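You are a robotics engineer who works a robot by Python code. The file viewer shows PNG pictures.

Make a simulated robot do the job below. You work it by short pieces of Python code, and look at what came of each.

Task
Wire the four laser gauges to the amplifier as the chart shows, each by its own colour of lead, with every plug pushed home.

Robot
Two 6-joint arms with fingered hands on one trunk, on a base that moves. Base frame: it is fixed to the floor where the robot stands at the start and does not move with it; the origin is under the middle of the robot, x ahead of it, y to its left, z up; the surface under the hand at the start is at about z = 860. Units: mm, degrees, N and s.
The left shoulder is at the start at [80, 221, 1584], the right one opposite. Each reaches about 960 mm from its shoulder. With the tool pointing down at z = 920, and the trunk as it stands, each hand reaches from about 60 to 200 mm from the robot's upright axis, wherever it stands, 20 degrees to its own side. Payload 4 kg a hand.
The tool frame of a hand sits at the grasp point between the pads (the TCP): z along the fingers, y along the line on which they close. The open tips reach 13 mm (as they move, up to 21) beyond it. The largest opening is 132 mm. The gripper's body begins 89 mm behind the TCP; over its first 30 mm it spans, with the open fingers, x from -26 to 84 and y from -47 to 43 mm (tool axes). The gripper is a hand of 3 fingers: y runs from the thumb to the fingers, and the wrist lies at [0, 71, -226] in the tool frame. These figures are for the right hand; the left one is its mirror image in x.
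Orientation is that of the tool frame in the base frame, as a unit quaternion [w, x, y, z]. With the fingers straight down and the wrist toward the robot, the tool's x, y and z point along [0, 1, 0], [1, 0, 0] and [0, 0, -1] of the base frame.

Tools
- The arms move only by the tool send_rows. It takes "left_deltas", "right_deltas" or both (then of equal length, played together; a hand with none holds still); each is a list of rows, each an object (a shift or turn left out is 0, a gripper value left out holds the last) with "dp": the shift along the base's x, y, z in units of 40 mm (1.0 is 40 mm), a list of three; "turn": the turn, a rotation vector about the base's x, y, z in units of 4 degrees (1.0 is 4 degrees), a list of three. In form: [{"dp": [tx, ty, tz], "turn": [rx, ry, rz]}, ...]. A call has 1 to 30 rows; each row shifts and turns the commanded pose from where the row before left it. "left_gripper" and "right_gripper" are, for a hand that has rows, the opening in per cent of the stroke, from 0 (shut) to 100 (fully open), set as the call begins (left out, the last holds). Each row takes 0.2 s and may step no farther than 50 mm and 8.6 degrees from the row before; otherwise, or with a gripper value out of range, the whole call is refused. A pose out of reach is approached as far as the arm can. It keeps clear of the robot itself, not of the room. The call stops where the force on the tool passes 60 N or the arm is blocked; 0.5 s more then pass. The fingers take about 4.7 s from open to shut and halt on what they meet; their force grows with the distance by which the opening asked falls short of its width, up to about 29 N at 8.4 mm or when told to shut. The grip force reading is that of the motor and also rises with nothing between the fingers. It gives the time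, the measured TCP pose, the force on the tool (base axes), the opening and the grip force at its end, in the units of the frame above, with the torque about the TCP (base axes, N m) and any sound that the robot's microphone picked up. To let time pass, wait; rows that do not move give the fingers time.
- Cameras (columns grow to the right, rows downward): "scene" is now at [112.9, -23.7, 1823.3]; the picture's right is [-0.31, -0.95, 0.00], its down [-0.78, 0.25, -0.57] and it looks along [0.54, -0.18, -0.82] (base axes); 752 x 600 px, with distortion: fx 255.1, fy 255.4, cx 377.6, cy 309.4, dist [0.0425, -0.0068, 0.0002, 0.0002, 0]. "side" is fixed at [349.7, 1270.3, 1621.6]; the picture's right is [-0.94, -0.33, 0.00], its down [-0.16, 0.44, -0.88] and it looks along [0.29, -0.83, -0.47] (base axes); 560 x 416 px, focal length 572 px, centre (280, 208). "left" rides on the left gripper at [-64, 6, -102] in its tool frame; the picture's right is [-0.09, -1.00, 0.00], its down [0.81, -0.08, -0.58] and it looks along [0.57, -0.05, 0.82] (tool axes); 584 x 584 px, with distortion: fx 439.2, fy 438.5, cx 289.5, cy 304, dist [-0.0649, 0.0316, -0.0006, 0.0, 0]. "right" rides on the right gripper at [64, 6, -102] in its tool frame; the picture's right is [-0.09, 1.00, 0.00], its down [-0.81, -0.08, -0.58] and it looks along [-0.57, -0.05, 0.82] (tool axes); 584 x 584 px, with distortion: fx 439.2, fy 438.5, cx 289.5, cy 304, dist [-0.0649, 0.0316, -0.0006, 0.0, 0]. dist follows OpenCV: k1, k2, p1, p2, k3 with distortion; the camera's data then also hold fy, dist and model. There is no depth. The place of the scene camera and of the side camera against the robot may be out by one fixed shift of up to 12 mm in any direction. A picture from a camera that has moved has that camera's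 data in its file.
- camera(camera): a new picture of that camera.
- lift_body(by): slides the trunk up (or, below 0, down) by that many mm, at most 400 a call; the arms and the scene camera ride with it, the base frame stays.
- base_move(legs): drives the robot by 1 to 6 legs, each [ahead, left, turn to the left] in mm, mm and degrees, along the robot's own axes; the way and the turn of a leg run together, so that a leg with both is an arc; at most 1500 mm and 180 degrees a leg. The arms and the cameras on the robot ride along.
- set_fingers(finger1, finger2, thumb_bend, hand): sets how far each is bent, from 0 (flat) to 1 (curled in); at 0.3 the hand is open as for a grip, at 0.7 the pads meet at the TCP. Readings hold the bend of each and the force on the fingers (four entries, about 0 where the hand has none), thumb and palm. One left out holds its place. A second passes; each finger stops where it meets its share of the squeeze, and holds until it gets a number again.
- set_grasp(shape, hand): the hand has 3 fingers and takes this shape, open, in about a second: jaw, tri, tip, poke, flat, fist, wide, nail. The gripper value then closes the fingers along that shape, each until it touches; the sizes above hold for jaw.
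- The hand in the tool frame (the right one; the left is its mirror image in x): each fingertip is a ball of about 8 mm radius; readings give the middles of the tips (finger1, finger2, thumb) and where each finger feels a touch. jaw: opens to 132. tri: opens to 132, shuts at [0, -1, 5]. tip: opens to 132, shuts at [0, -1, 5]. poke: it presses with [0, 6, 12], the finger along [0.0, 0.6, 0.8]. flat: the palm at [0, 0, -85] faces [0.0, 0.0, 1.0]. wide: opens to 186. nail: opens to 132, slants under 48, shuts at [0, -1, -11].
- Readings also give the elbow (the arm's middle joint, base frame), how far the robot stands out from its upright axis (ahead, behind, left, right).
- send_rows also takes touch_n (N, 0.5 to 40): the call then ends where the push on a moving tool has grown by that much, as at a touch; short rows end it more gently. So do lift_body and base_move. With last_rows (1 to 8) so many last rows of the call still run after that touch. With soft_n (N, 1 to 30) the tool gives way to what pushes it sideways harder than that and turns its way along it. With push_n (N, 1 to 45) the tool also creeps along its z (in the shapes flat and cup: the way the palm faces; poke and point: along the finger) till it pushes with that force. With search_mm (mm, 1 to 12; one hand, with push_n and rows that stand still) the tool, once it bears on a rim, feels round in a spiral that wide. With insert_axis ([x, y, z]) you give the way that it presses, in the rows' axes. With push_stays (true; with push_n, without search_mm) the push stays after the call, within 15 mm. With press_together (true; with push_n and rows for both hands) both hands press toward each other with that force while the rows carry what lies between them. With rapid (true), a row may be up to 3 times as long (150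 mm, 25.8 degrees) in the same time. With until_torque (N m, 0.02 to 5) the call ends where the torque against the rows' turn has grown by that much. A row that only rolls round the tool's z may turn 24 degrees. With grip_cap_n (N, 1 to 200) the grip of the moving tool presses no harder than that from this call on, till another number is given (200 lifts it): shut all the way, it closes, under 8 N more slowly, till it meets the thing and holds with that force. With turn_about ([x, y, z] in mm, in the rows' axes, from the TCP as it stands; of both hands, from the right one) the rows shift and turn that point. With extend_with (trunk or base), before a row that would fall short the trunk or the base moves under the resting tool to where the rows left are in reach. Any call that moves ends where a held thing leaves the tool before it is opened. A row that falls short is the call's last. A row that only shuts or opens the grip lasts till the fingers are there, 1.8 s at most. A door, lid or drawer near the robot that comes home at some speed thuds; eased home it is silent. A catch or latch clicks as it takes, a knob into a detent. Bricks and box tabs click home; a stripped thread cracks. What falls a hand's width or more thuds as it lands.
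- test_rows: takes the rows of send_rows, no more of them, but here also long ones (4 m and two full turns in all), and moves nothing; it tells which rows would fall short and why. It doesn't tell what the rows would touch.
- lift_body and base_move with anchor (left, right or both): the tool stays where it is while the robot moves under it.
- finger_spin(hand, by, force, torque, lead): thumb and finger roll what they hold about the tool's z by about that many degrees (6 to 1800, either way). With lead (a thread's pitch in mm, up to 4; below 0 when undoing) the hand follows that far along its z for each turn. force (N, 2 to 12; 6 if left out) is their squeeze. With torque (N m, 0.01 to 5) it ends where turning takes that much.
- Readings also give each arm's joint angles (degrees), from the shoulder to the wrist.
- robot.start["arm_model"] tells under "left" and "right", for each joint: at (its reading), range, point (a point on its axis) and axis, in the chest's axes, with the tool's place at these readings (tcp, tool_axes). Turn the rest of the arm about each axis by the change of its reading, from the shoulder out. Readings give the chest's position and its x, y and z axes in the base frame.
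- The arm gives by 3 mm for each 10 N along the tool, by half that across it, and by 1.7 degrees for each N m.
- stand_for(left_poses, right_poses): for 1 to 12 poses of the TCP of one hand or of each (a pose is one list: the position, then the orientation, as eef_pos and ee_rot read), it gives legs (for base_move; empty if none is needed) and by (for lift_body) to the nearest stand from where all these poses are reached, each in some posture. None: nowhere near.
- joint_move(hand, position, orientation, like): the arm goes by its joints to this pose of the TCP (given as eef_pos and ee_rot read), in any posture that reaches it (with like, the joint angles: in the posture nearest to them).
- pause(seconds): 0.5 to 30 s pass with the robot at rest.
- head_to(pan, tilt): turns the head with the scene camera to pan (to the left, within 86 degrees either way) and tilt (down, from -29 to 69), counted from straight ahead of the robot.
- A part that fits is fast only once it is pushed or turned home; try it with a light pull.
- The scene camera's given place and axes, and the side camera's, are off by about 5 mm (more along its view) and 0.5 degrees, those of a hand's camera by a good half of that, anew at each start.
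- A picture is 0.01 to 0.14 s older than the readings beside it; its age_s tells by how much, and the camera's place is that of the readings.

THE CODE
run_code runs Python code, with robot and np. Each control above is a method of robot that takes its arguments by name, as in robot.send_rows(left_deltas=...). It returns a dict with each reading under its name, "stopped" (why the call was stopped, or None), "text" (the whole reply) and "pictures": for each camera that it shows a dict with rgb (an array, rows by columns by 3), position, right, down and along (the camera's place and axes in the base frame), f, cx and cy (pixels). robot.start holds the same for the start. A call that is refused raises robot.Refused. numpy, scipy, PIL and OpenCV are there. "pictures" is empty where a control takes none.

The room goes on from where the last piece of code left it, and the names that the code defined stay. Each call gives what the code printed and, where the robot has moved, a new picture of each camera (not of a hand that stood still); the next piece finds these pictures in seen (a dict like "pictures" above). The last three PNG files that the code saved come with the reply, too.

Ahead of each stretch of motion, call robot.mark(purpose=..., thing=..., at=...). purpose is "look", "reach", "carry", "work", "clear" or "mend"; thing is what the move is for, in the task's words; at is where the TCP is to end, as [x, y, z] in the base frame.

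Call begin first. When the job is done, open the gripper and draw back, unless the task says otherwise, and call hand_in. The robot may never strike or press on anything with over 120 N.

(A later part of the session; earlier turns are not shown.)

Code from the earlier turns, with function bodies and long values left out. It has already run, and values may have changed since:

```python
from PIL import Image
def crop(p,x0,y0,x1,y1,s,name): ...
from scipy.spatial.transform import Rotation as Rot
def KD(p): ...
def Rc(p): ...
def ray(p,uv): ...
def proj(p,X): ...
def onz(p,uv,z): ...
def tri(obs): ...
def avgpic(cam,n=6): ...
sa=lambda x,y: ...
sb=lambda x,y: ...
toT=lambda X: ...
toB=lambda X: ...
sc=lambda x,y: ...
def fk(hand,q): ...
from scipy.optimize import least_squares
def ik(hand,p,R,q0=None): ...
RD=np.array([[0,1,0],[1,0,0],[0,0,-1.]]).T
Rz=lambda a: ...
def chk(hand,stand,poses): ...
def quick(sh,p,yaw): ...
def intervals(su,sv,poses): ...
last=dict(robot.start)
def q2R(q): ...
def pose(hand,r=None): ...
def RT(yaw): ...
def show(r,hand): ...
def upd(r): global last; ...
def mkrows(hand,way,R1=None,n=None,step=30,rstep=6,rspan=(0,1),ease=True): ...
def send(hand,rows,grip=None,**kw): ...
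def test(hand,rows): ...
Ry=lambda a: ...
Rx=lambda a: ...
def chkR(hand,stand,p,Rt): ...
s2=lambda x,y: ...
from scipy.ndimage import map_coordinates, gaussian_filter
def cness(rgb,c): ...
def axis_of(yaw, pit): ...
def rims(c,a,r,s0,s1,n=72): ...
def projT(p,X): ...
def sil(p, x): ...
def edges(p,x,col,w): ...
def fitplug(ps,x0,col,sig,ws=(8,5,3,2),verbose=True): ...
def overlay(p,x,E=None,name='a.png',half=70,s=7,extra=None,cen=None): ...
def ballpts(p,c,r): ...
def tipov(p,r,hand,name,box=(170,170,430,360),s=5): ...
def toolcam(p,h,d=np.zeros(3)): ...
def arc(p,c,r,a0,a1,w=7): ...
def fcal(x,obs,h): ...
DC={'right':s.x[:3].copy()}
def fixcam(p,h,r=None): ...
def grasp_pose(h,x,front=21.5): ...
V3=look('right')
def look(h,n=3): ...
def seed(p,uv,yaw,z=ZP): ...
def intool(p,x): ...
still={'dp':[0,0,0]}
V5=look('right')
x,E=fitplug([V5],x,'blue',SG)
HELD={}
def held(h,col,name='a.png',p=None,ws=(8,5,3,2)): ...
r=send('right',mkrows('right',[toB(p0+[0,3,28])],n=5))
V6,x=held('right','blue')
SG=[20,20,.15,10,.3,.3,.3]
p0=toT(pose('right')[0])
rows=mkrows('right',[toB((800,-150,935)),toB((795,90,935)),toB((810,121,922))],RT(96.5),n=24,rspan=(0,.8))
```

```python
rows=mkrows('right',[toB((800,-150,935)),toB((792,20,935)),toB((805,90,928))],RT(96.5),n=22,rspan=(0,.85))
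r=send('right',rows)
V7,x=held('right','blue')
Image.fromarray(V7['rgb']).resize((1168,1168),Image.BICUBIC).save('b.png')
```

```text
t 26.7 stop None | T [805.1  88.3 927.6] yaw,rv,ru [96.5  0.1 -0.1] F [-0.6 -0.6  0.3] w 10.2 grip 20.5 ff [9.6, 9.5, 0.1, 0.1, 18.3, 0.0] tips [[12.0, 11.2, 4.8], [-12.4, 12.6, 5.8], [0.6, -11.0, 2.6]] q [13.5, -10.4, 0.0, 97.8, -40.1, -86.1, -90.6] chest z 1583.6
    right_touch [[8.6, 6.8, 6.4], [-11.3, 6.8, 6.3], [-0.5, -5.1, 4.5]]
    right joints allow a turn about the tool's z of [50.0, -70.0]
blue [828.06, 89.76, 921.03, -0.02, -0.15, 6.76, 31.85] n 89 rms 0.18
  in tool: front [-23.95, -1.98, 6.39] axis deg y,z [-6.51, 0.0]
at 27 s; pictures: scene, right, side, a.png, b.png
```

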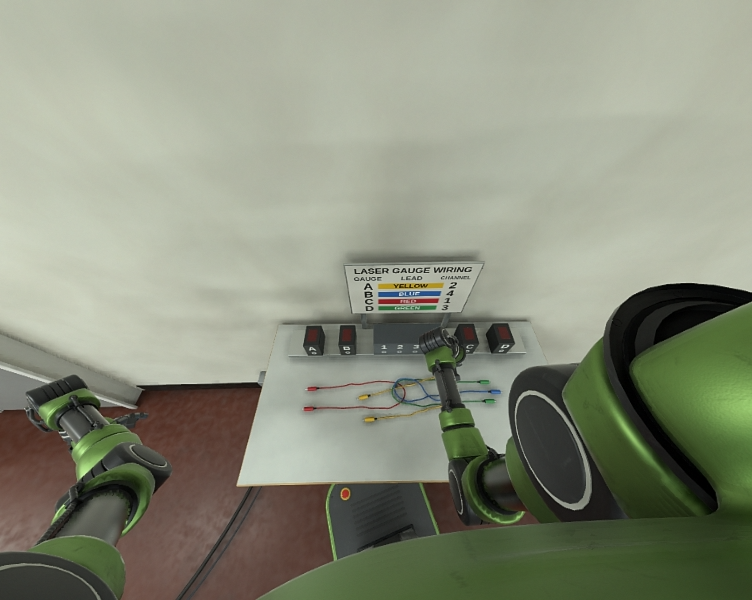

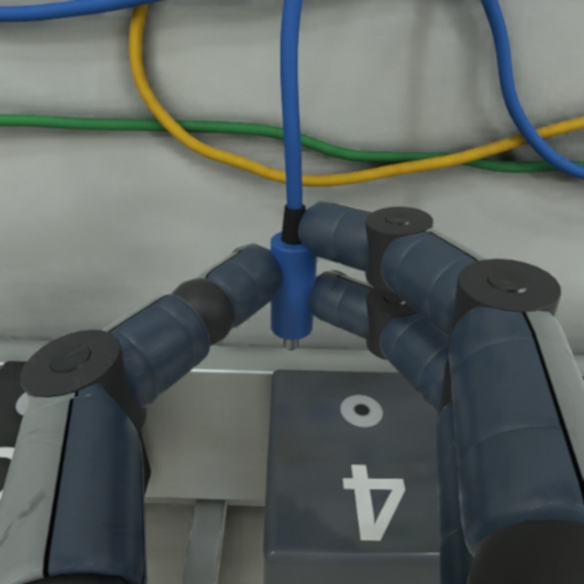

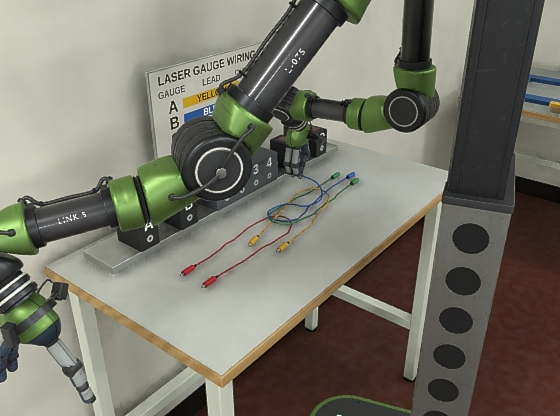

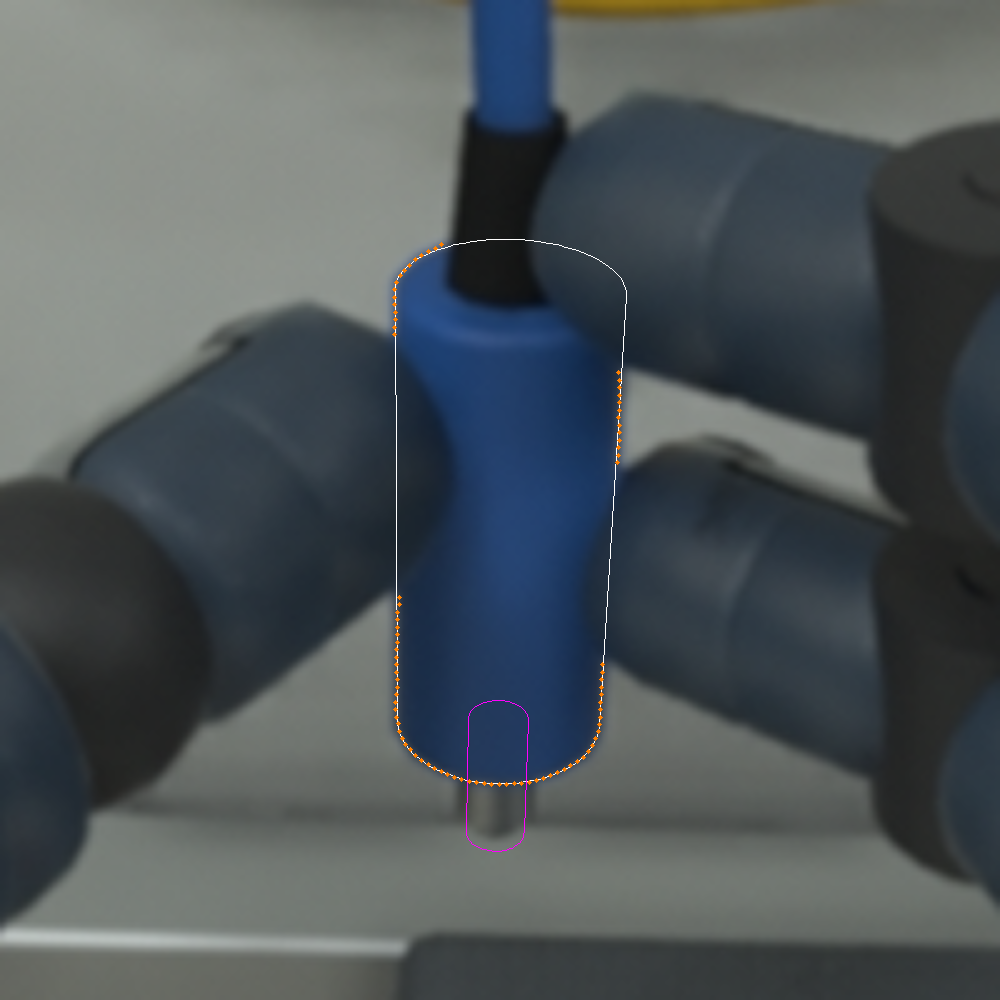

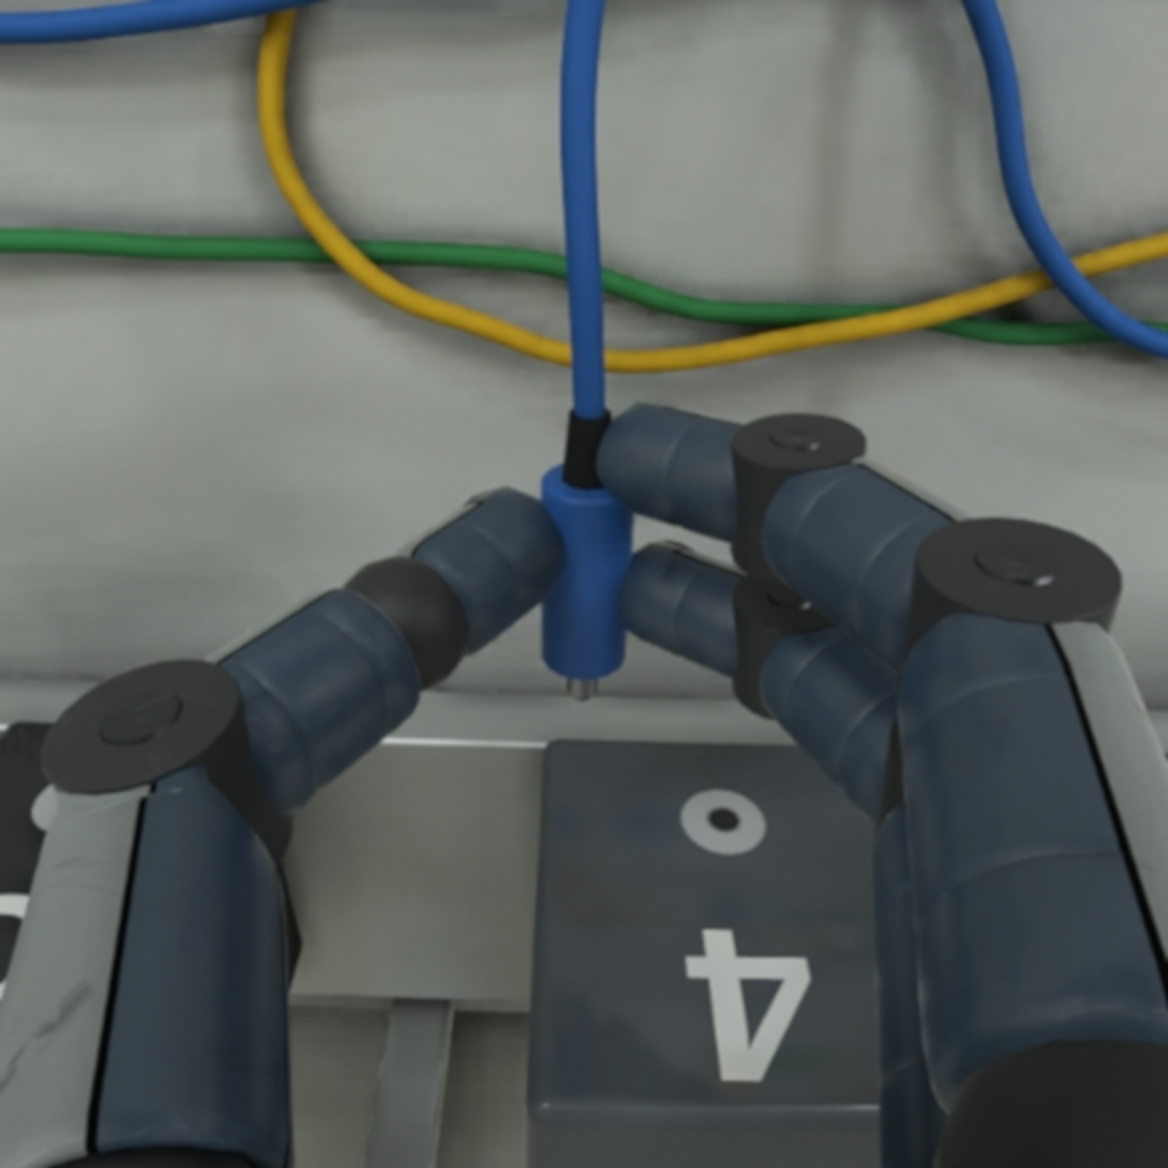

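```python
def onu(p,uv,u):
    o,d=ray(p,uv);o=toT(o);d=toT(d);return o+d*(u-o[0])/d[0]
def ring(p,uv,u,r0=9.,verbose=True):
    G=gaussian_filter(p['rgb'].astype(float).mean(2),.6);c=onu(p,uv,u);r=r0
    for w in (3,2,1.2):
        pts=[]
        for a in np.linspace(0,2*np.pi,60,endpoint=False):
            t=np.arange(r-w,r+w,.05);X=c+np.outer(t,[0,np.cos(a),np.sin(a)]);L=projT(p,X)
            v=map_coordinates(G,[L[:,1],L[:,0]],order=1);g=-np.gradient(gaussian_filter(v,4));i=np.argmax(g)
            if g[i]>.8 and 0<i<len(t)-1: pts.append(X[i,1:])
        pts=np.array(pts)
        s=least_squares(lambda y:np.linalg.norm(pts-y[:2],axis=1)-y[2],np.r_[c[1:],r],loss='cauchy',f_scale=.1*w);c=np.r_[u,s.x[:2]];r=s.x[2]
    if verbose: print('ring',np.round(c,2).tolist(),'r',round(r,3),'n',len(pts),'med',round(float(np.median(abs(s.fun))),3))
    return c,r,projT(p,c)
for u in (878,883,888): c,rr,uv7=ring(V7,(361.5,410.5),u)
# rail's bright edge: direction
G=V7['rgb'].astype(float).mean(2);pts=[]
for xx in list(range(0,9,2))+list(range(195,268,4)):
    y0=int(361+xx*(371-361)/268);col=G[y0-4:y0+5,xx];i=np.argmax(col)
    if 0<i<8:
        d=.5*(col[i-1]-col[i+1])/(col[i-1]-2*col[i]+col[i+1]);pts.append(toT(onz(V7,(xx,y0-4+i+d),880)))
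pts=np.array(pts);print(pts[[0,1,2,6,-1]],np.degrees(np.arctan(np.polyfit(pts[:,1],pts[:,0],1)[0])))
S3=avgpic('scene',6);crop(S3,280,310,540,440,5,'a.png')
crop(V7,250,310,400,440,7,'b.png')
```

```text
ring [878.0, 120.02, 913.04] r 8.739 n 60 med 0.041
ring [883.0, 121.19, 908.63] r 9.054 n 60 med 0.047
ring [888.0, 122.35, 904.22] r 9.366 n 60 med 0.042
[[886.6 -53.  880. ]
 [886.5 -51.9 880. ]
 [888.2  44.1 880. ]
 [888.2  51.9 880. ]
 [888.6  79.3 880. ]] 0.9176559829538158
at 27 s; pictures: a.png, b.png
```

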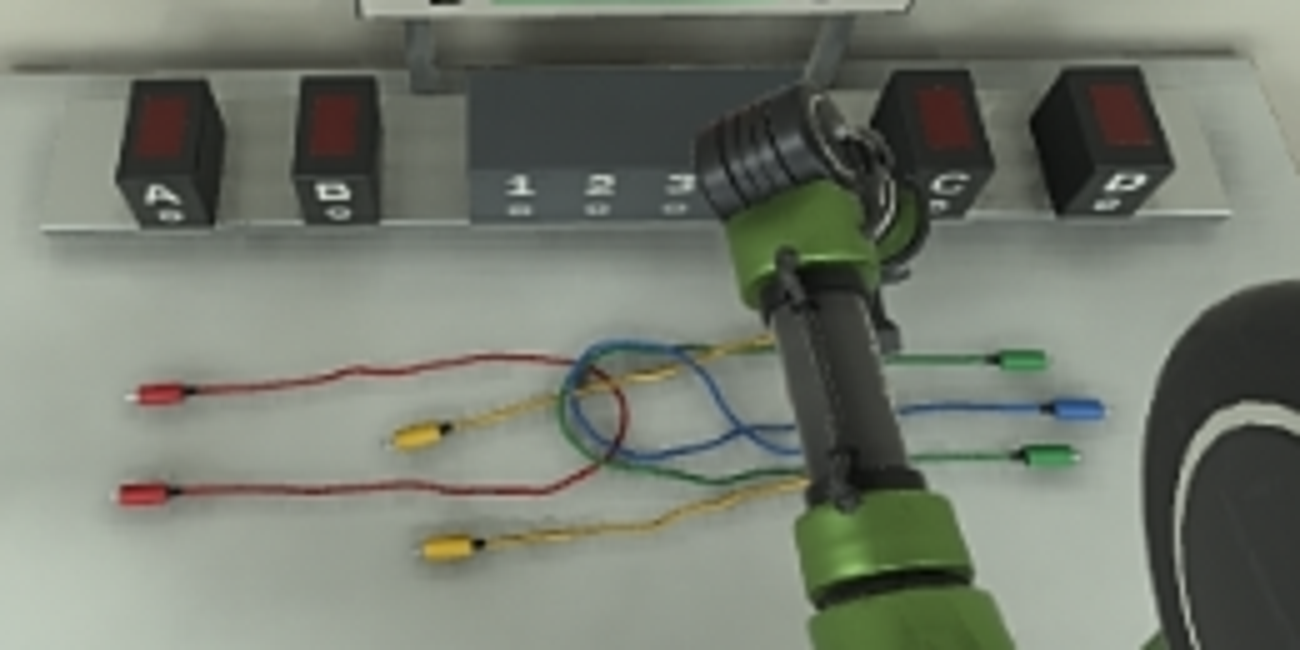

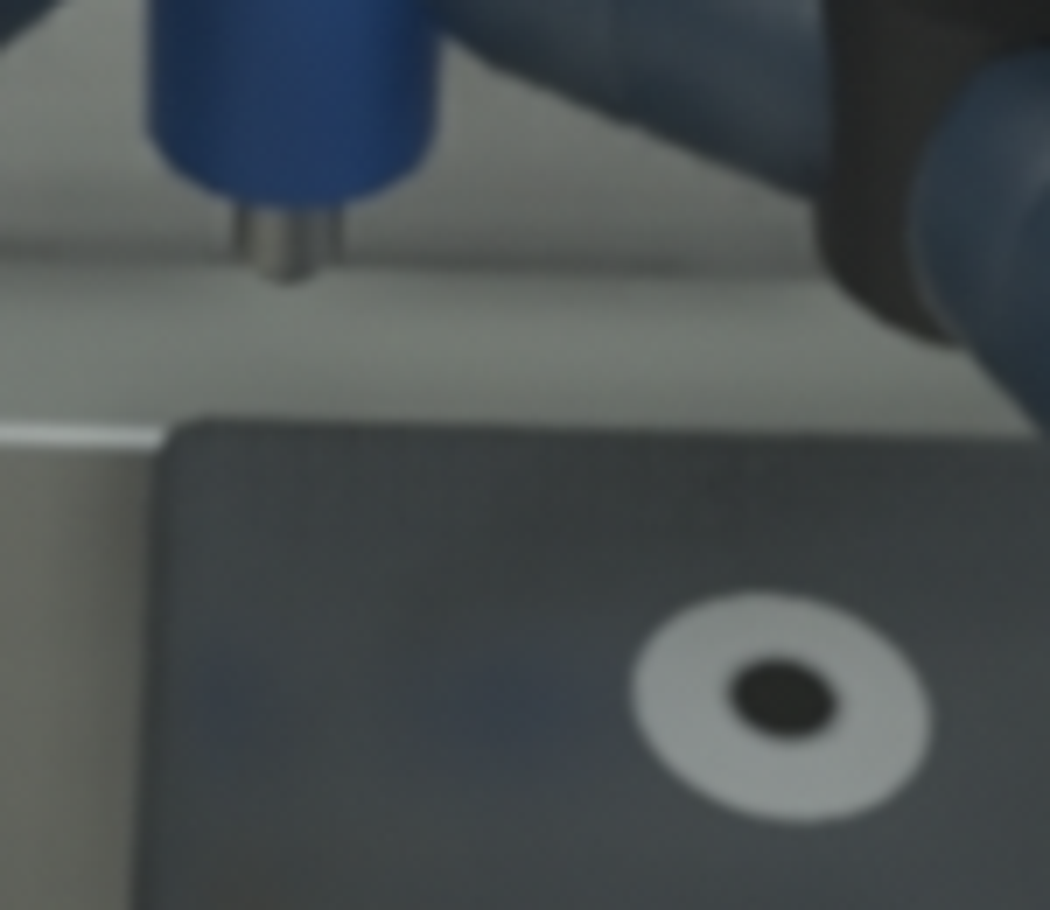

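```python
FY=-0.5;NA=axis_of(FY,0)
def aim(h,sock,gap,p):
    "shift (base) and orientation that put the held plug's front face gap mm before the socket, from the pose of picture p"
    f,a=HELD[h];A=p['R']@a;n=toB(NA);k=np.cross(A,n);dR=Rot.from_rotvec(k/max(np.linalg.norm(k),1e-9)*np.arctan2(np.linalg.norm(k),A@n)).as_matrix()
    t=toB(np.array(sock)-gap*NA)-dR@p['R']@f;p0,R0=pose(h)
    return p0+(t-p['t']),dR@R0
t,R=aim('right',(882.5,121,909),19,V7)
r=send('right',mkrows('right',[t-toB((12,2,0)),t],R,n=7))
V8,x=held('right','blue')
for u in (880,883,886):
    c8,rr,uv8=ring(V8,projT(V8,(882.5,121,909)),u);ring(V7,uv7,u)
X,e=tri([(V7,uv7),(V8,uv8)]);print(toT(X),e)
```

```text
t 28.4 stop None | T [838.1 120.8 915.7] yaw,rv,ru [96.5  0.1 -0.1] F [-0.4 -0.6 -1.1] w 10.2 grip 21.0 ff [9.6, 9.5, 0.0, 0.0, 18.0, 0.1] tips [[12.0, 11.2, 4.8], [-12.4, 12.6, 5.8], [0.6, -11.0, 2.6]] q [8.6, -4.6, 0.0, 90.0, -40.1, -87.8, -85.6] chest z 1583.6
    right_touch [[9.1, 6.7, 6.0], [-11.0, 7.9, 5.9], [-1.6, -4.7, 5.3]]
    right joints allow a turn about the tool's z of [50.0, -70.0]
blue [861.96, 121.57, 908.82, -0.03, -0.14, 6.78, 31.9] n 88 rms 0.22
  in tool: front [-23.99, -1.97, 6.38] axis deg y,z [-6.52, 0.01]
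ring [880.0, 120.96, 912.59] r 8.801 n 60 med 0.057
ring [880.0, 120.48, 911.28] r 8.866 n 60 med 0.041
ring [883.0, 121.0, 909.49] r 9.047 n 60 med 0.053
ring [883.0, 121.19, 908.63] r 9.06 n 60 med 0.038
ring [886.0, 121.05, 906.4] r 9.291 n 60 med 0.061
ring [886.0, 121.88, 905.98] r 9.239 n 60 med 0.041
[883.6 121.2 908.4] [0.3, 0.3]
at 28 s; pictures: scene, right, side, a.png
```

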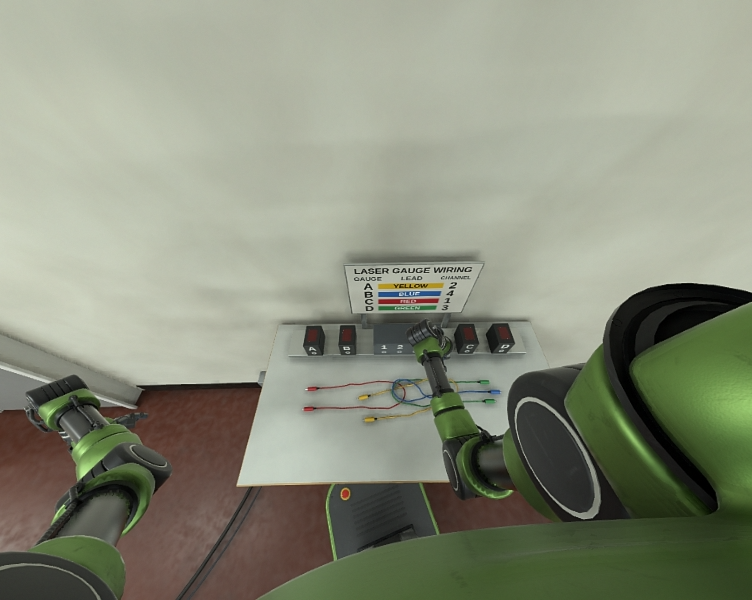

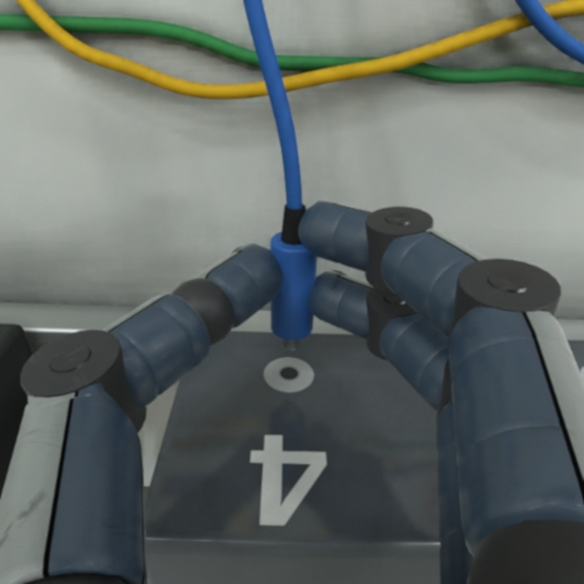

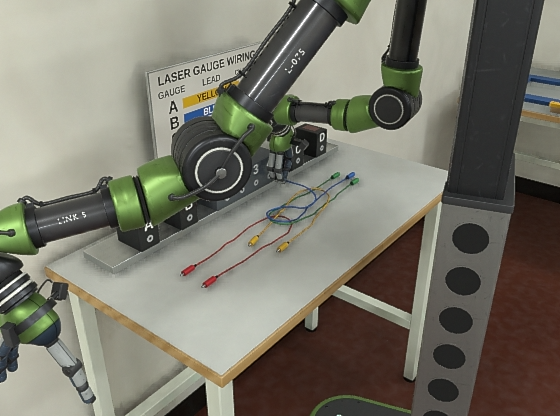

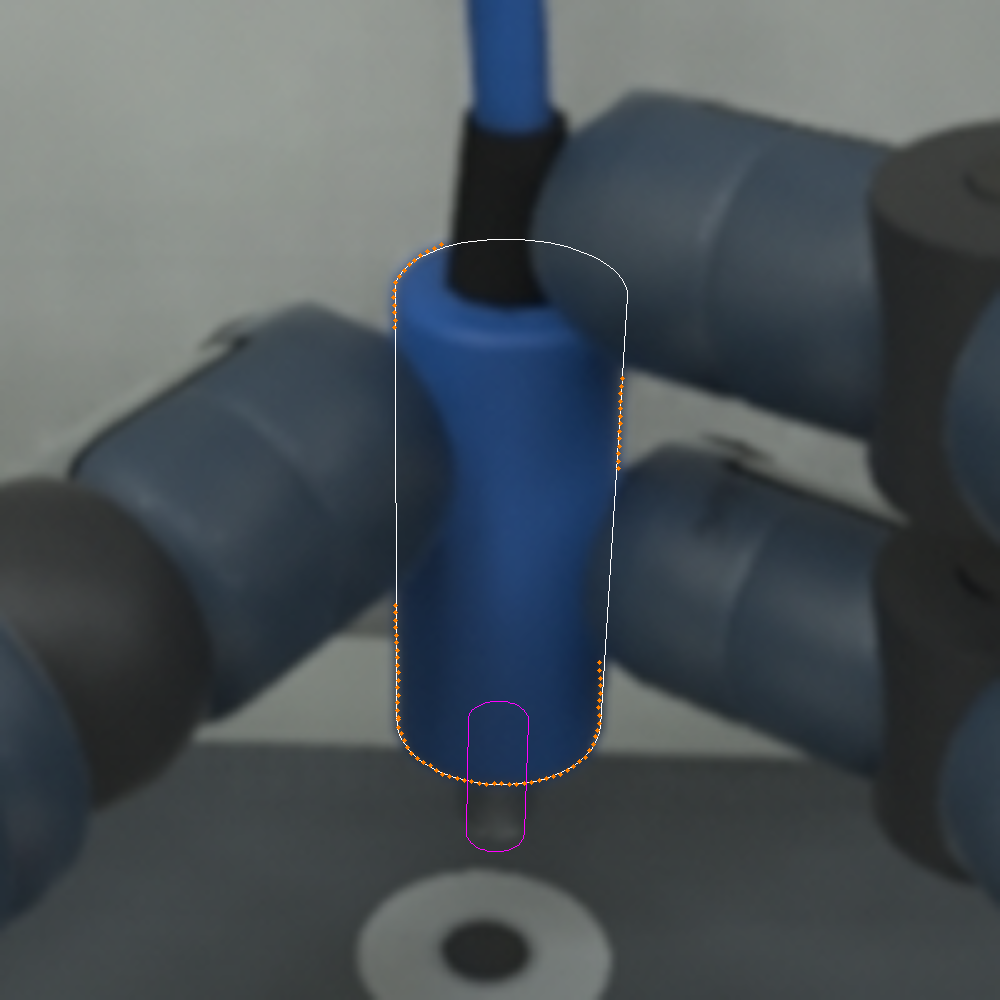

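```python
S4=np.array([883.3,121.05,909.1])
t,R=aim('right',S4,0,V8)
robot.mark(purpose='work',thing='push the blue plug home in channel 4',at=t.tolist())
p0=pose('right')[0];n=toB(NA);mid=t-12*n
rows=[{'dp':((mid-p0)/2/40).tolist()}]*2+[{'dp':(n*1.5/40).tolist()}]*8
r=send('right',rows,touch_n=8)
V9,x=held('right','blue')
print(r['text'][:300])
```

```text
t 30.5 stop stopped in row 9 (right hand): the held thing left the tool; the commanded pose is now the measured one | T [857.1 121.6 915.1] yaw,rv,ru [96.5  0.1 -0.1] F [-0.2 -0.3  0.9] w 0.2 grip 12.2 ff [0.0, 0.1, 0.1, 0.1, 0.0, 0.1] tips [[12.4, 5.8, 4.3], [-12.5, 5.8, 5.9], [-0.5, -6.9, 4.2]] q [9.0, -1.8, 0.0, 87.2, -40.1, -87.5, -85.8] chest z 1583.6
    right joints allow a turn about the tool's z of [50.0, -70.0]
    stopped in row 9 (right hand) the held thing left the tool; the commanded pose is now the measured one
numpy/_core/fromnumeric.py:3860: RuntimeWarning: Mean of empty slice.
  return _methods._mean(a, axis=axis, dtype=dtype,
numpy/_core/_methods.py:144: RuntimeWarning: invalid value encountered in scalar divide
  ret = ret.dtype.type(ret / rcount)
blue [880.2, 122.18, 908.76, -0.05, -0.14, 6.93, 31.7] n 0 rms nan
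  in tool: front [-23.99, -1.97, 6.38] axis deg y,z [-6.52, 0.01]
clock: 30.5
left_eef_pos: [881.6, 791.4, 986.6]
left_ee_rot: [0.0, 0.713, 0.701, 0.0]
left_force: [1.1, -1.0, -0.6]
left_moment: [0.01, 0.02, 0.0]
left_width: 131.8
left_grip_force: 0.2
left_shape: jaw
left_bend: [0.3, 0.3, 0.3]
left_finger forces: [0.1, 0.0, 0.0, 0.1, 0.1, 0.0]
left_fingertips: [[-
at 30 s; pictures: scene, right, side, a.png
```

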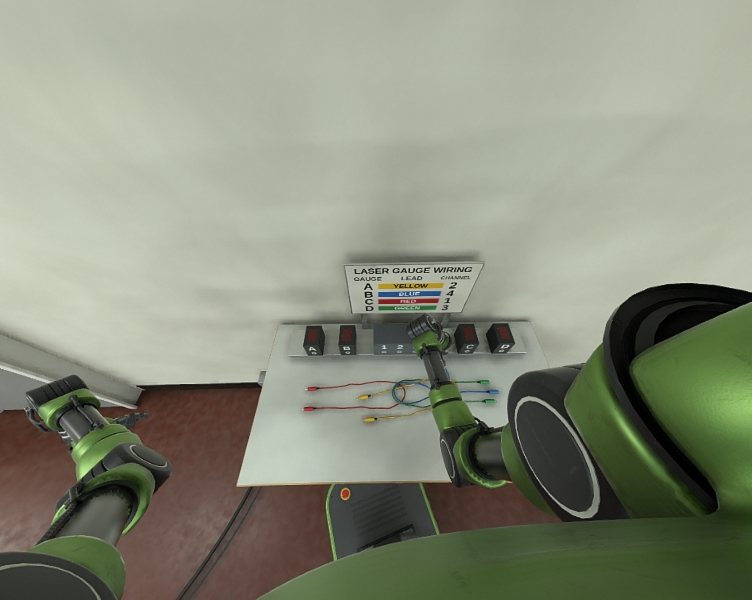

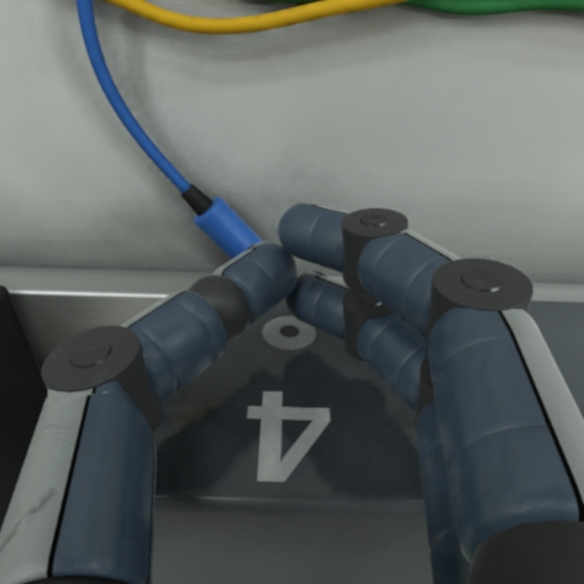

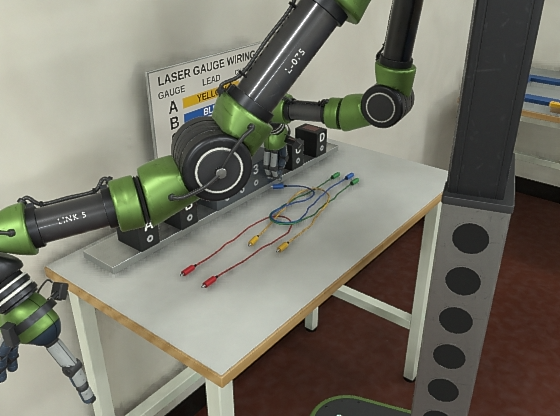

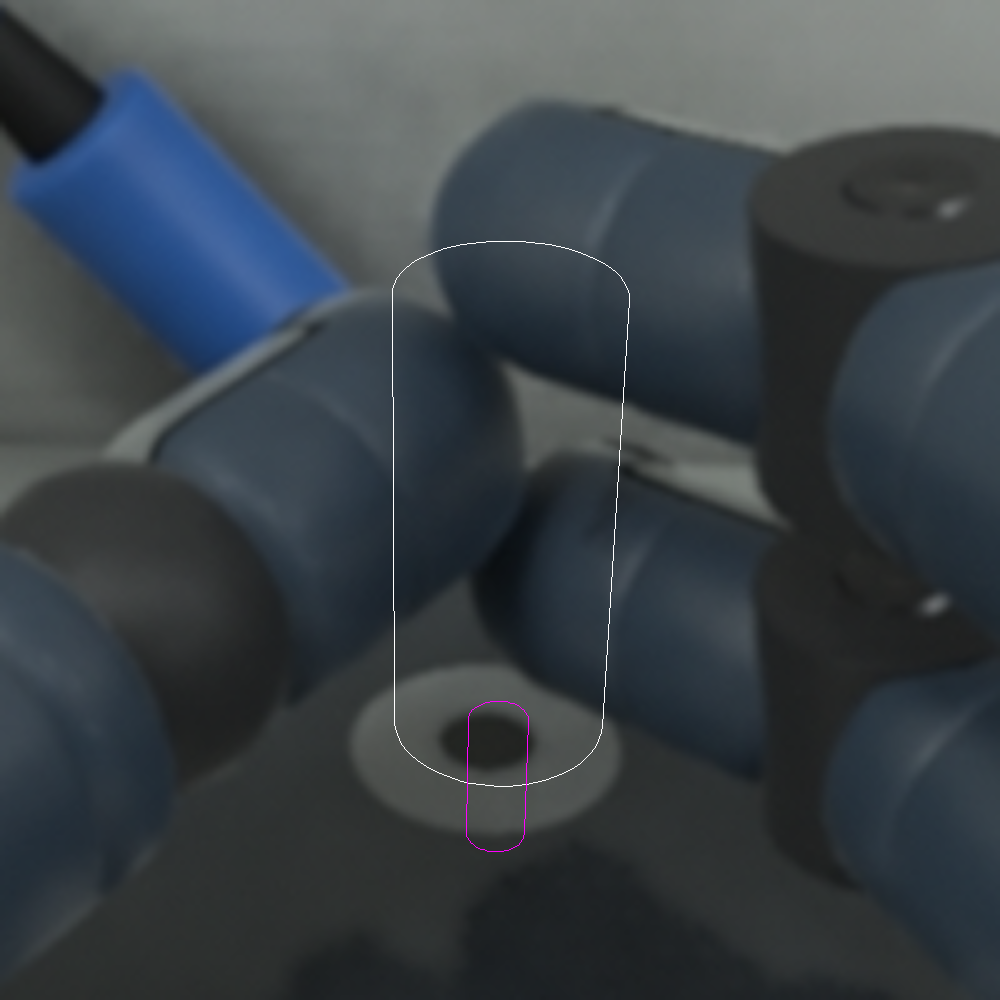

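```python
for u in (881,882.5,884):
    c9,rr,uv9=ring(V9,(289,331),u)
X,e=tri([(V7,uv7),(V8,uv8),(V9,uv9)]);print(toT(X),e)
for p in (V7,V8,V9): print(toT(p['raw'][0]),toT(p['raw'][2]))
xb1,E=fitplug([V9],seed(V9,(232,233),40),'blue',[50,50,.01,20,.01,.2,.1]);overlay(V9,xb1,E[0],'a.png',100,5)
D3=avgpic('side',6);crop(D3,250,110,370,230,9,'b.png')
im=V7['rgb'][325:365,270:312].astype(float);im=np.clip((im-50)*2.5,0,255).astype(np.uint8)
Image.fromarray(im).resize((1050,1000),Image.BICUBIC).save('c.png')
print(last['text'][-900:])
```

```text
ring [881.0, 121.37, 910.53] r 8.911 n 59 med 0.054
ring [882.5, 121.39, 908.65] r 9.06 n 58 med 0.055
ring [884.0, 121.41, 906.77] r 9.207 n 58 med 0.056
[882.3 121.1 909.5] [0.2, 0.5, 0.4]
[805.1  88.3 927.6] [803.   89.8 927.4]
[838.1 120.8 915.7] [837.7 120.9 914.8]
[857.1 121.6 915.1] [855.2 121.3 915.3]
blue [880.43, 109.99, 867.0, 41.07, -0.0, 6.86, 31.7] n 88 rms 0.18
: [852.7, -149.2, 915.1]
right_ee_rot: [-0.001, 0.1, 0.995, -0.001]
right_force: [-0.3, -0.2, 0.9]
right_moment: [0.02, 0.0, -0.02]
right_width: 0.2
right_grip_force: 12.2
right_shape: jaw
right_bend: [0.71, 0.71, 0.71]
right_finger forces: [0.0, 0.1, 0.1, 0.1, 0.0, 0.1]
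right_fingertips: [[12.4, 5.8, 4.3], [-12.5, 5.8, 5.9], [-0.5, -6.9, 4.2]]
right_joint angles: [9.0, -1.8, 0.0, 87.2, -40.1, -87.5, -85.8]
right_elbow: [532.5, -20.4, 1207.6]
right joints allow a turn about the tool's z of: [50.0, -70.0]
trunk travel left (down, up): [-836.0, 4.0]
robot x, y, heading: [424.6, 203.3, -1.0]
stands out: [580.0, 290.0, 650.0, 402.0]
chest position: [433.3, 206.6, 1583.6]
chest axes: [[0.9999, -0.0169, -0.0022], [0.0169, 0.9999, -0.0008], [0.0022, 0.0008, 1.0]]
head pan, tilt: [-18.0, 54.9]
stopped in row 9 (right hand): the held thing left the tool; the commanded pose is now the measured one
at 30 s; pictures: a.png, b.png, c.png
```

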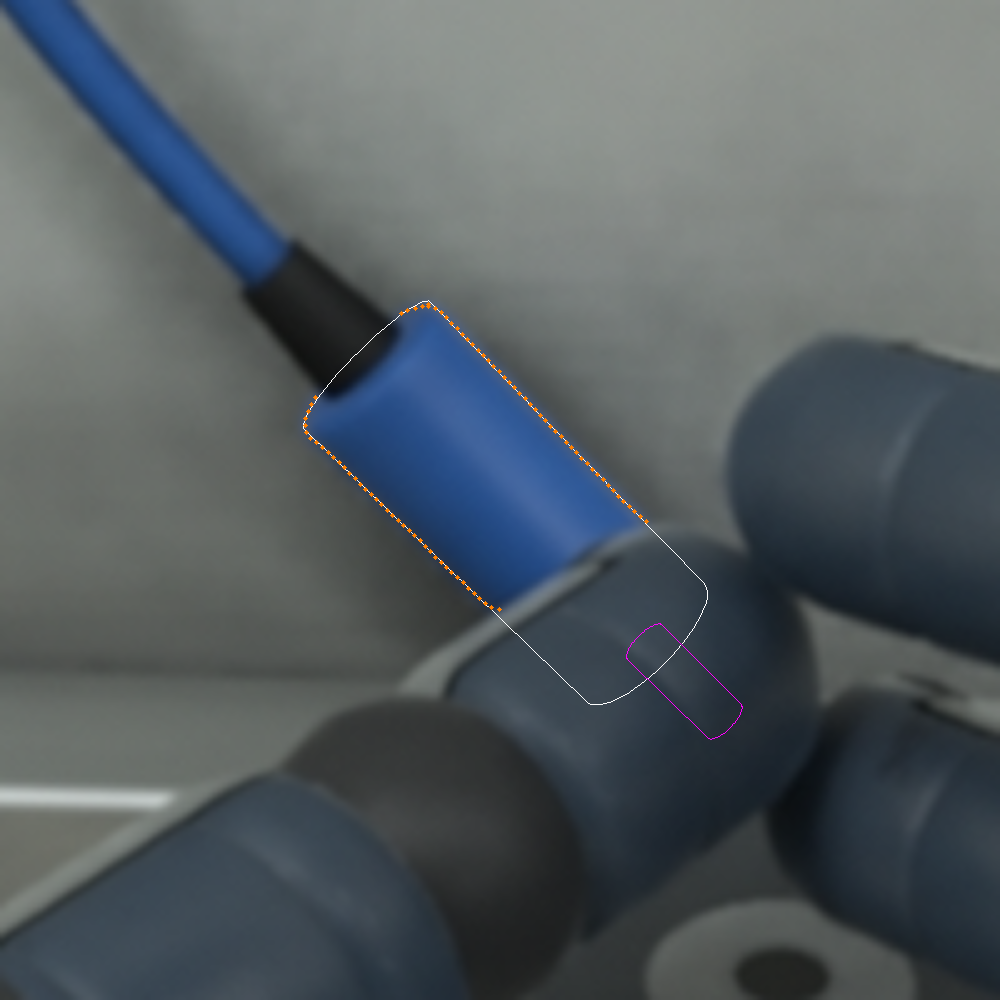

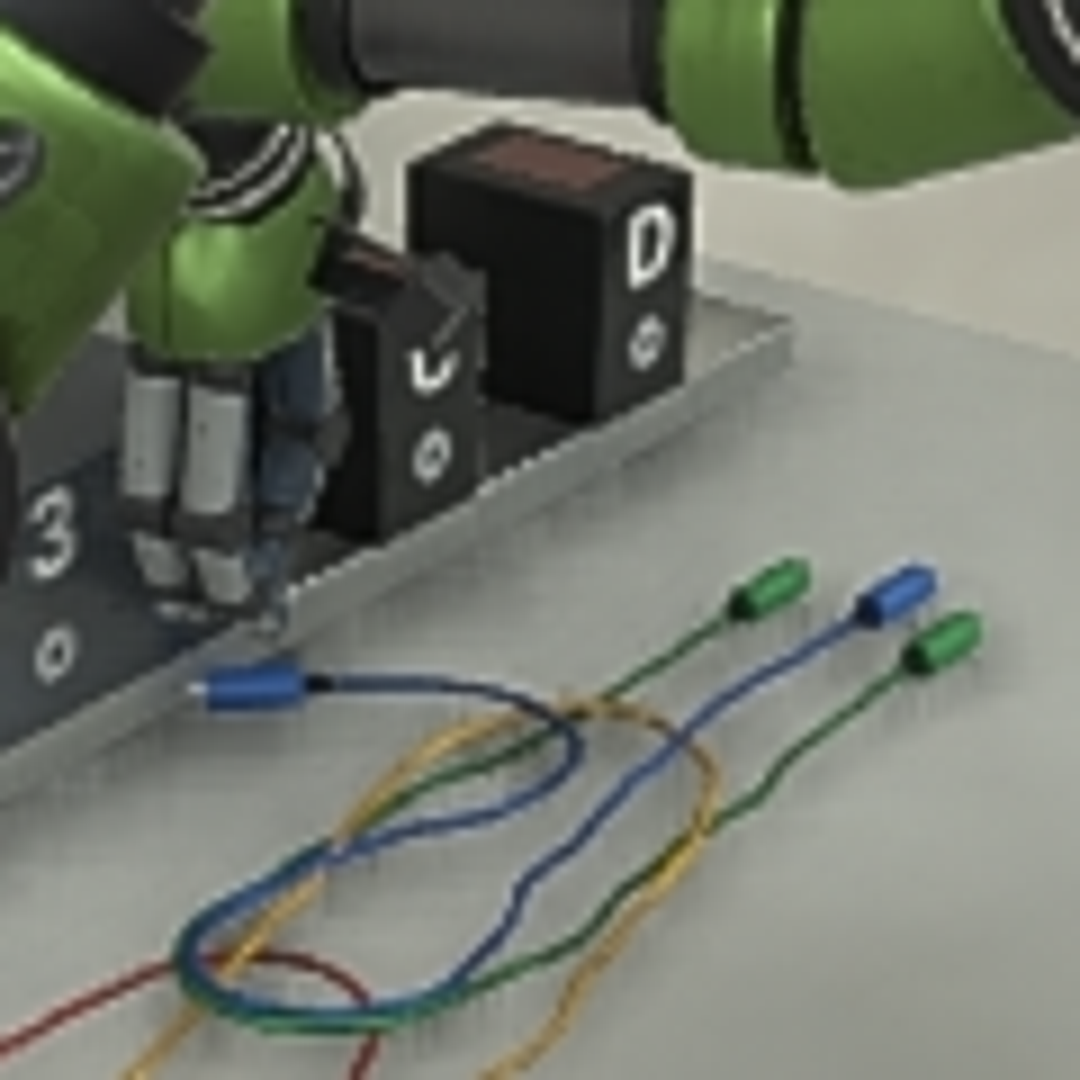

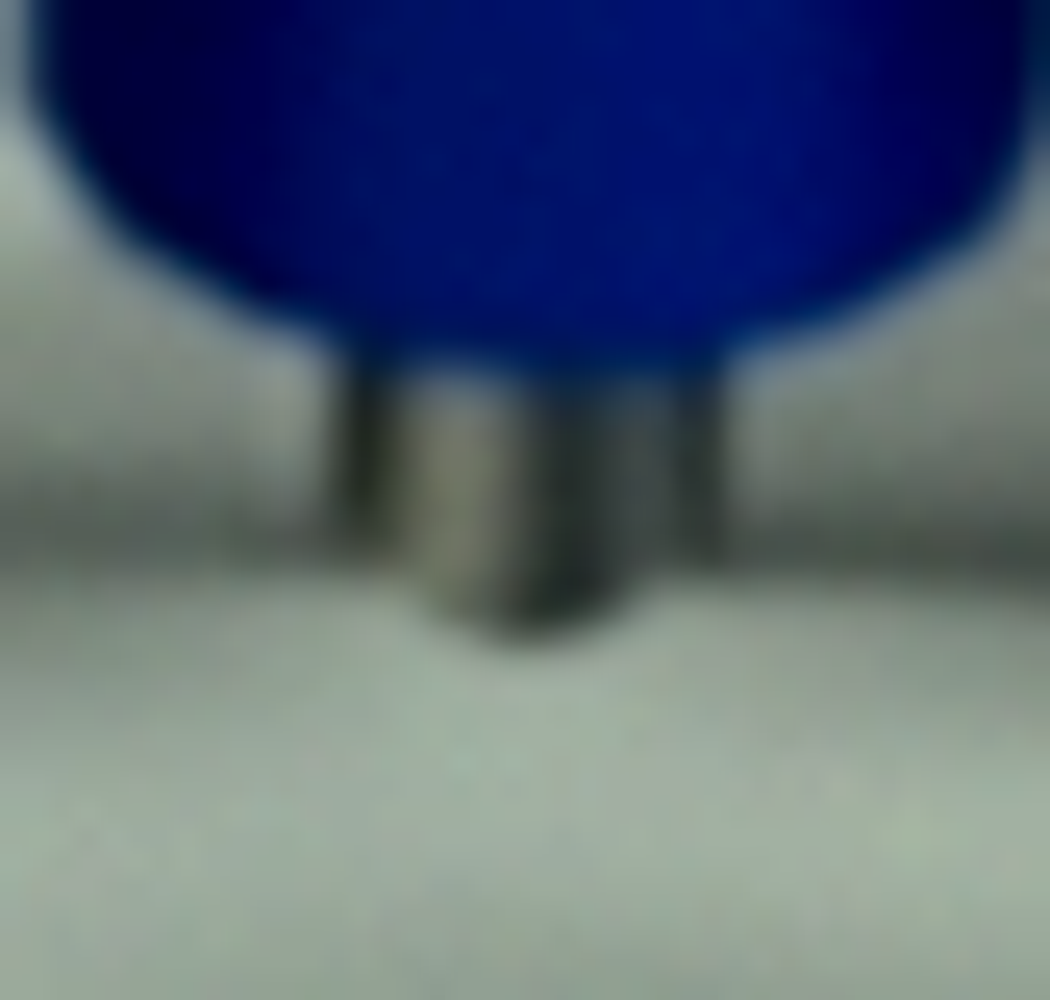

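```python
def onx(p,uv,xx,h='right'):
    o,d=ray(toolcam(p,h,DC[h]),uv);return o+d*(xx-o[0])/d[0]
print('f1 dist',onx(V3,(430,218),21.5),'f2 dist',onx(V3,(420,302),-2.5),'f1 mid',onx(V3,(542,281),23),'th dist',onx(V3,(172,311),0),'th mid',onx(V3,(44,366),12))
print('grip: f1 dist',onx(V7,(399,219),21.5),'f1 mid',onx(V7,(509,281),23),'th dist',onx(V7,(202,311),0),'th mid',onx(V7,(70,358),12))
print('bottom edge of amp',onu(V7,(330,371),882.3),'top',onu(V7,(330,553),882.3),'side',onu(V7,(270,450),882.3))
for p,a,b in [(V7,(230,370),(230,346)),(V9,(80,293),(80,268)),(V8,(60,330),(60,305))]:
    print('rail foot',toT(onz(p,b,860)),'top edge',onu(p,a,886),onu(p,a,888))
print('C side',onu(V9,(8,290),882),onu(V8,(22,328),882))
def clear(t,yaw,w):
    R=Rz(yaw)@RD;h=w/2+8;out=[]
    for x_,sg,rad in [(12,1,8),(-12,1,8),(0,-1,8.7)]:
        pts=np.array([[x_,sg*h,4.7],[x_,sg*(h+19),-6],[x_,sg*(h+36),-33]]);best=1e9
        for i in range(2):
            for s_ in np.linspace(0,1,10):
                c=t+R@(pts[i]*(1-s_)+pts[i+1]*s_);rr=rad+(i+s_)
                for lo,hi in [((886,-300,800),(990,700,882)),((882.3,77,882),(970,345,967))]:
                    best=min(best,np.linalg.norm(c-np.clip(c,lo,hi))-rr)
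        out.append(best)
    return np.array(out)
c=xb1[:3]-21*axis_of(41,0);c[2]=873;print(c)
for yaw in (100,105,110,115,120,125,131): print(yaw,clear(c,yaw,26),clear(c,yaw,14))
```

```text
f1 dist [ 21.5  34.4 -15. ] f2 dist [ -2.5  33.9 -14.8] f1 mid [ 23.   45.3 -46.4] th dist [  0.  -32.1 -13.7] th mid [ 12.  -47.9 -46.6]
grip: f1 dist [ 21.5  27.4 -14.2] f1 mid [ 23.   39.9 -45.6] th dist [  0.  -23.7 -14.8] th mid [ 12.  -43.3 -44.6]
bottom edge of amp [882.3 109.4 885.4] top [882.3 103.3 969.6] side [882.3  82.7 930.3]
rail foot [889.6  59.  860. ] top edge [886.   61.6 882. ] [888.   61.2 879.9]
rail foot [888.   29.8 860. ] top edge [886.   39.2 882.5] [888.   37.5 879.5]
rail foot [890.   14.5 860. ] top edge [886.   25.8 883.4] [888.   24.1 880.9]
C side [882.   14.  887.2] [882.   13.  887.6]
[864.6  96.2 873. ]
100 [27.3  4.1  4.2] [26.3  3.   5.2]
105 [29.3  7.3  0.6] [27.9  5.7  2.1]
110 [30.7  9.3 -2.8] [28.8  7.3 -0.9]
115 [31.9 11.4 -6.1] [29.5  8.9 -3.7]
120 [33.  13.5 -9.3] [30.2 10.5 -6.3]
125 [33.9 15.6 -9.8] [30.7 12.2 -9. ]
131 [34.8 18.1 -9.8] [31.1 14.2 -9.8]
at 30 s; pictures: none, as the robot has not moved
```

```python
def links(t,R,w):
    h=w/2+8
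    for x_,sg,rad in [(12,1,8),(-12,1,8),(0,-1,8.7)]:
        pts=np.array([[x_,sg*h,4.7],[x_,sg*(h+14),-15],[x_,sg*(h+27),-46],[x_,sg*28,-92]])
        yield [(t+R@(pts[i]*(1-s_)+pts[i+1]*s_),rad+(i+s_)) for i in range(3) for s_ in np.linspace(0,1,10)]
def dbox(c,lo,hi): return np.linalg.norm(c-np.clip(c,lo,hi))
def dplug(c,x):
    a=axis_of(x[3],x[4]);s=(c-x[:3])@a;r=np.linalg.norm(c-x[:3]-s*a);ds=max(s,-32-s)
    return np.hypot(max(r-7,0),max(ds,0))
def clear(t,yaw,w,plugs):
    L=list(links(t,Rz(yaw)@RD,w))
    return np.array([min(dbox(c,lo,hi)-r for c,r in f for lo,hi in [((888,-300,800),(990,700,880)),((882.3,81,880),(970,345,970))]) for f in L]),[np.array([min(dplug(c,x)-r for c,r in f) for f in L]) for x in plugs]
for yaw in (105,110,115,120):
  for cc in [(863,97),(862,99),(864,100),(861,96)]:
    t=np.array([*cc,873.]);print(yaw,cc,*clear(t,yaw,28,[xb1]),clear(t,yaw,12,[])[0],'plug front in tool',(xb1[:3]-t)@(Rz(yaw)@RD))
```

```text
105 (863, 97) [27.1  4.   4.6] [array([11.7,  1.2,  2.4])] [27.1  4.   4.6] plug front in tool [-20.2   8.    6. ]
105 (862, 99) [28.1  5.   4.2] [array([13.9,  3.4,  0.3])] [28.1  5.   4.2] plug front in tool [-20.6   5.8   6. ]
105 (864, 100) [26.1  3.   2. ] [array([13.3,  2.9,  0.8])] [26.1  3.   2. ] plug front in tool [-18.5   5.4   6. ]
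105 (861, 96) [29.1  6.   6.8] [array([12.3,  1.8,  2. ])] [29.1  6.   6.8] plug front in tool [-22.4   8.5   6. ]
110 (863, 97) [29.2  6.6  2.5] [array([11.5,  2.9,  3.2])] [28.9  6.6  2.5] plug front in tool [-20.8   6.2   6. ]
110 (862, 99) [30.2  7.6  1.9] [array([13.7,  5.1,  1.1])] [29.9  7.6  1.9] plug front in tool [-21.1   4.    6. ]
110 (864, 100) [28.2  5.6 -0.3] [array([13.1,  4.5,  1.6])] [28.   5.6 -0.3] plug front in tool [-18.9   3.8   6. ]
110 (861, 96) [31.2  8.6  4.6] [array([12.1,  3.5,  2.7])] [30.9  8.6  4.6] plug front in tool [-23.    6.5   6. ]
115 (863, 97) [31.   9.3  0.3] [array([11.2,  4.5,  3.8])] [29.8  8.8  0.3] plug front in tool [-21.3   4.4   6. ]
115 (862, 99) [32.  10.3 -0.5] [array([13.3,  6.7,  1.7])] [30.8  9.7 -0.5] plug front in tool [-21.3   2.2   6. ]
115 (864, 100) [30.   8.3 -2.6] [array([12.8,  6.1,  2.2])] [28.9  7.8 -2.6] plug front in tool [-19.1   2.1   6. ]
115 (861, 96) [33.  11.3  2.3] [array([11.7,  5.1,  3.3])] [31.8 10.7  2.3] plug front in tool [-23.5   4.5   6. ]
120 (863, 97) [32.7 11.9 -1.9] [array([10.6,  6. ,  4.3])] [30.5 10.6 -1.9] plug front in tool [-21.6   2.5   6. ]
120 (862, 99) [33.7 12.9 -2.8] [array([12.8,  8.2,  2.1])] [31.5 11.6 -2.8] plug front in tool [-21.5   0.3   6. ]
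120 (864, 100) [31.7 10.9 -4.9] [array([12.2,  7.6,  2.7])] [29.6  9.7 -4.9] plug front in tool [-19.2   0.4   6. ]
120 (861, 96) [34.7 13.9  0.1] [array([11.1,  6.5,  3.7])] [32.4 12.5  0.1] plug front in tool [-23.8   2.4   6. ]
at 30 s; pictures: none, as the robot has not moved
```

```python
for t,yaw in [((856,121,915),96),((855,110,908),104),((857,97,897),111),((859,97,885),111),((862,97,873),111)]:
    print(t,*clear(np.array(t,float),yaw,28,[xb1]))
robot.mark(purpose='mend',thing='dropped blue plug',at=toB((862,97,873)).tolist())
r=send('right',mkrows('right',[toB((853,108,908)),toB((857,97,897))],RT(111),n=7),grip=28)
V10=look('right')
xb1,E=fitplug([V10],xb1,'blue',[50,50,.01,20,.01,.2,.3]);overlay(V10,xb1,E[0],'a.png',100,5);intool(V10,xb1)
```

```text
(856, 121, 915) [32.5  8.7 11.2] [array([50.6, 42.3, 28.1])]
(855, 110, 908) [36.3 13.   9.4] [array([40.3, 32.7, 20.7])]
(857, 97, 897) [36.4 14.   9. ] [array([24.5, 18.6, 13.8])]
(859, 97, 885) [34.1 12.   6. ] [array([17. ,  9.7,  5.4])]
(862, 97, 873) [30.5  8.1  2.7] [array([12.1,  3.9,  2.7])]
t 32.5 stop None | T [854.3  98.  895.9] yaw,rv,ru [111.   -0.1   0. ] F [-0.8 -0.2  0. ] w 27.2 grip 0.1 ff [0.0, 0.0, 0.0, 0.0, 0.0, 0.0] tips [[12.3, 21.8, 4.3], [-12.2, 22.0, 4.8], [0.1, -23.3, 3.6]] q [13.3, -4.6, 0.0, 86.8, -39.9, -72.9, -98.2] chest z 1583.6
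    right joints allow a turn about the tool's z of [80.0, -50.0]
blue [881.24, 110.83, 867.0, 40.4, -0.0, 6.9, 31.59] n 148 rms 0.3
  in tool: front [-29.39, 2.31, 28.68] axis deg y,z [19.42, 0.02]
at 32 s; pictures: scene, right, side, a.png
```

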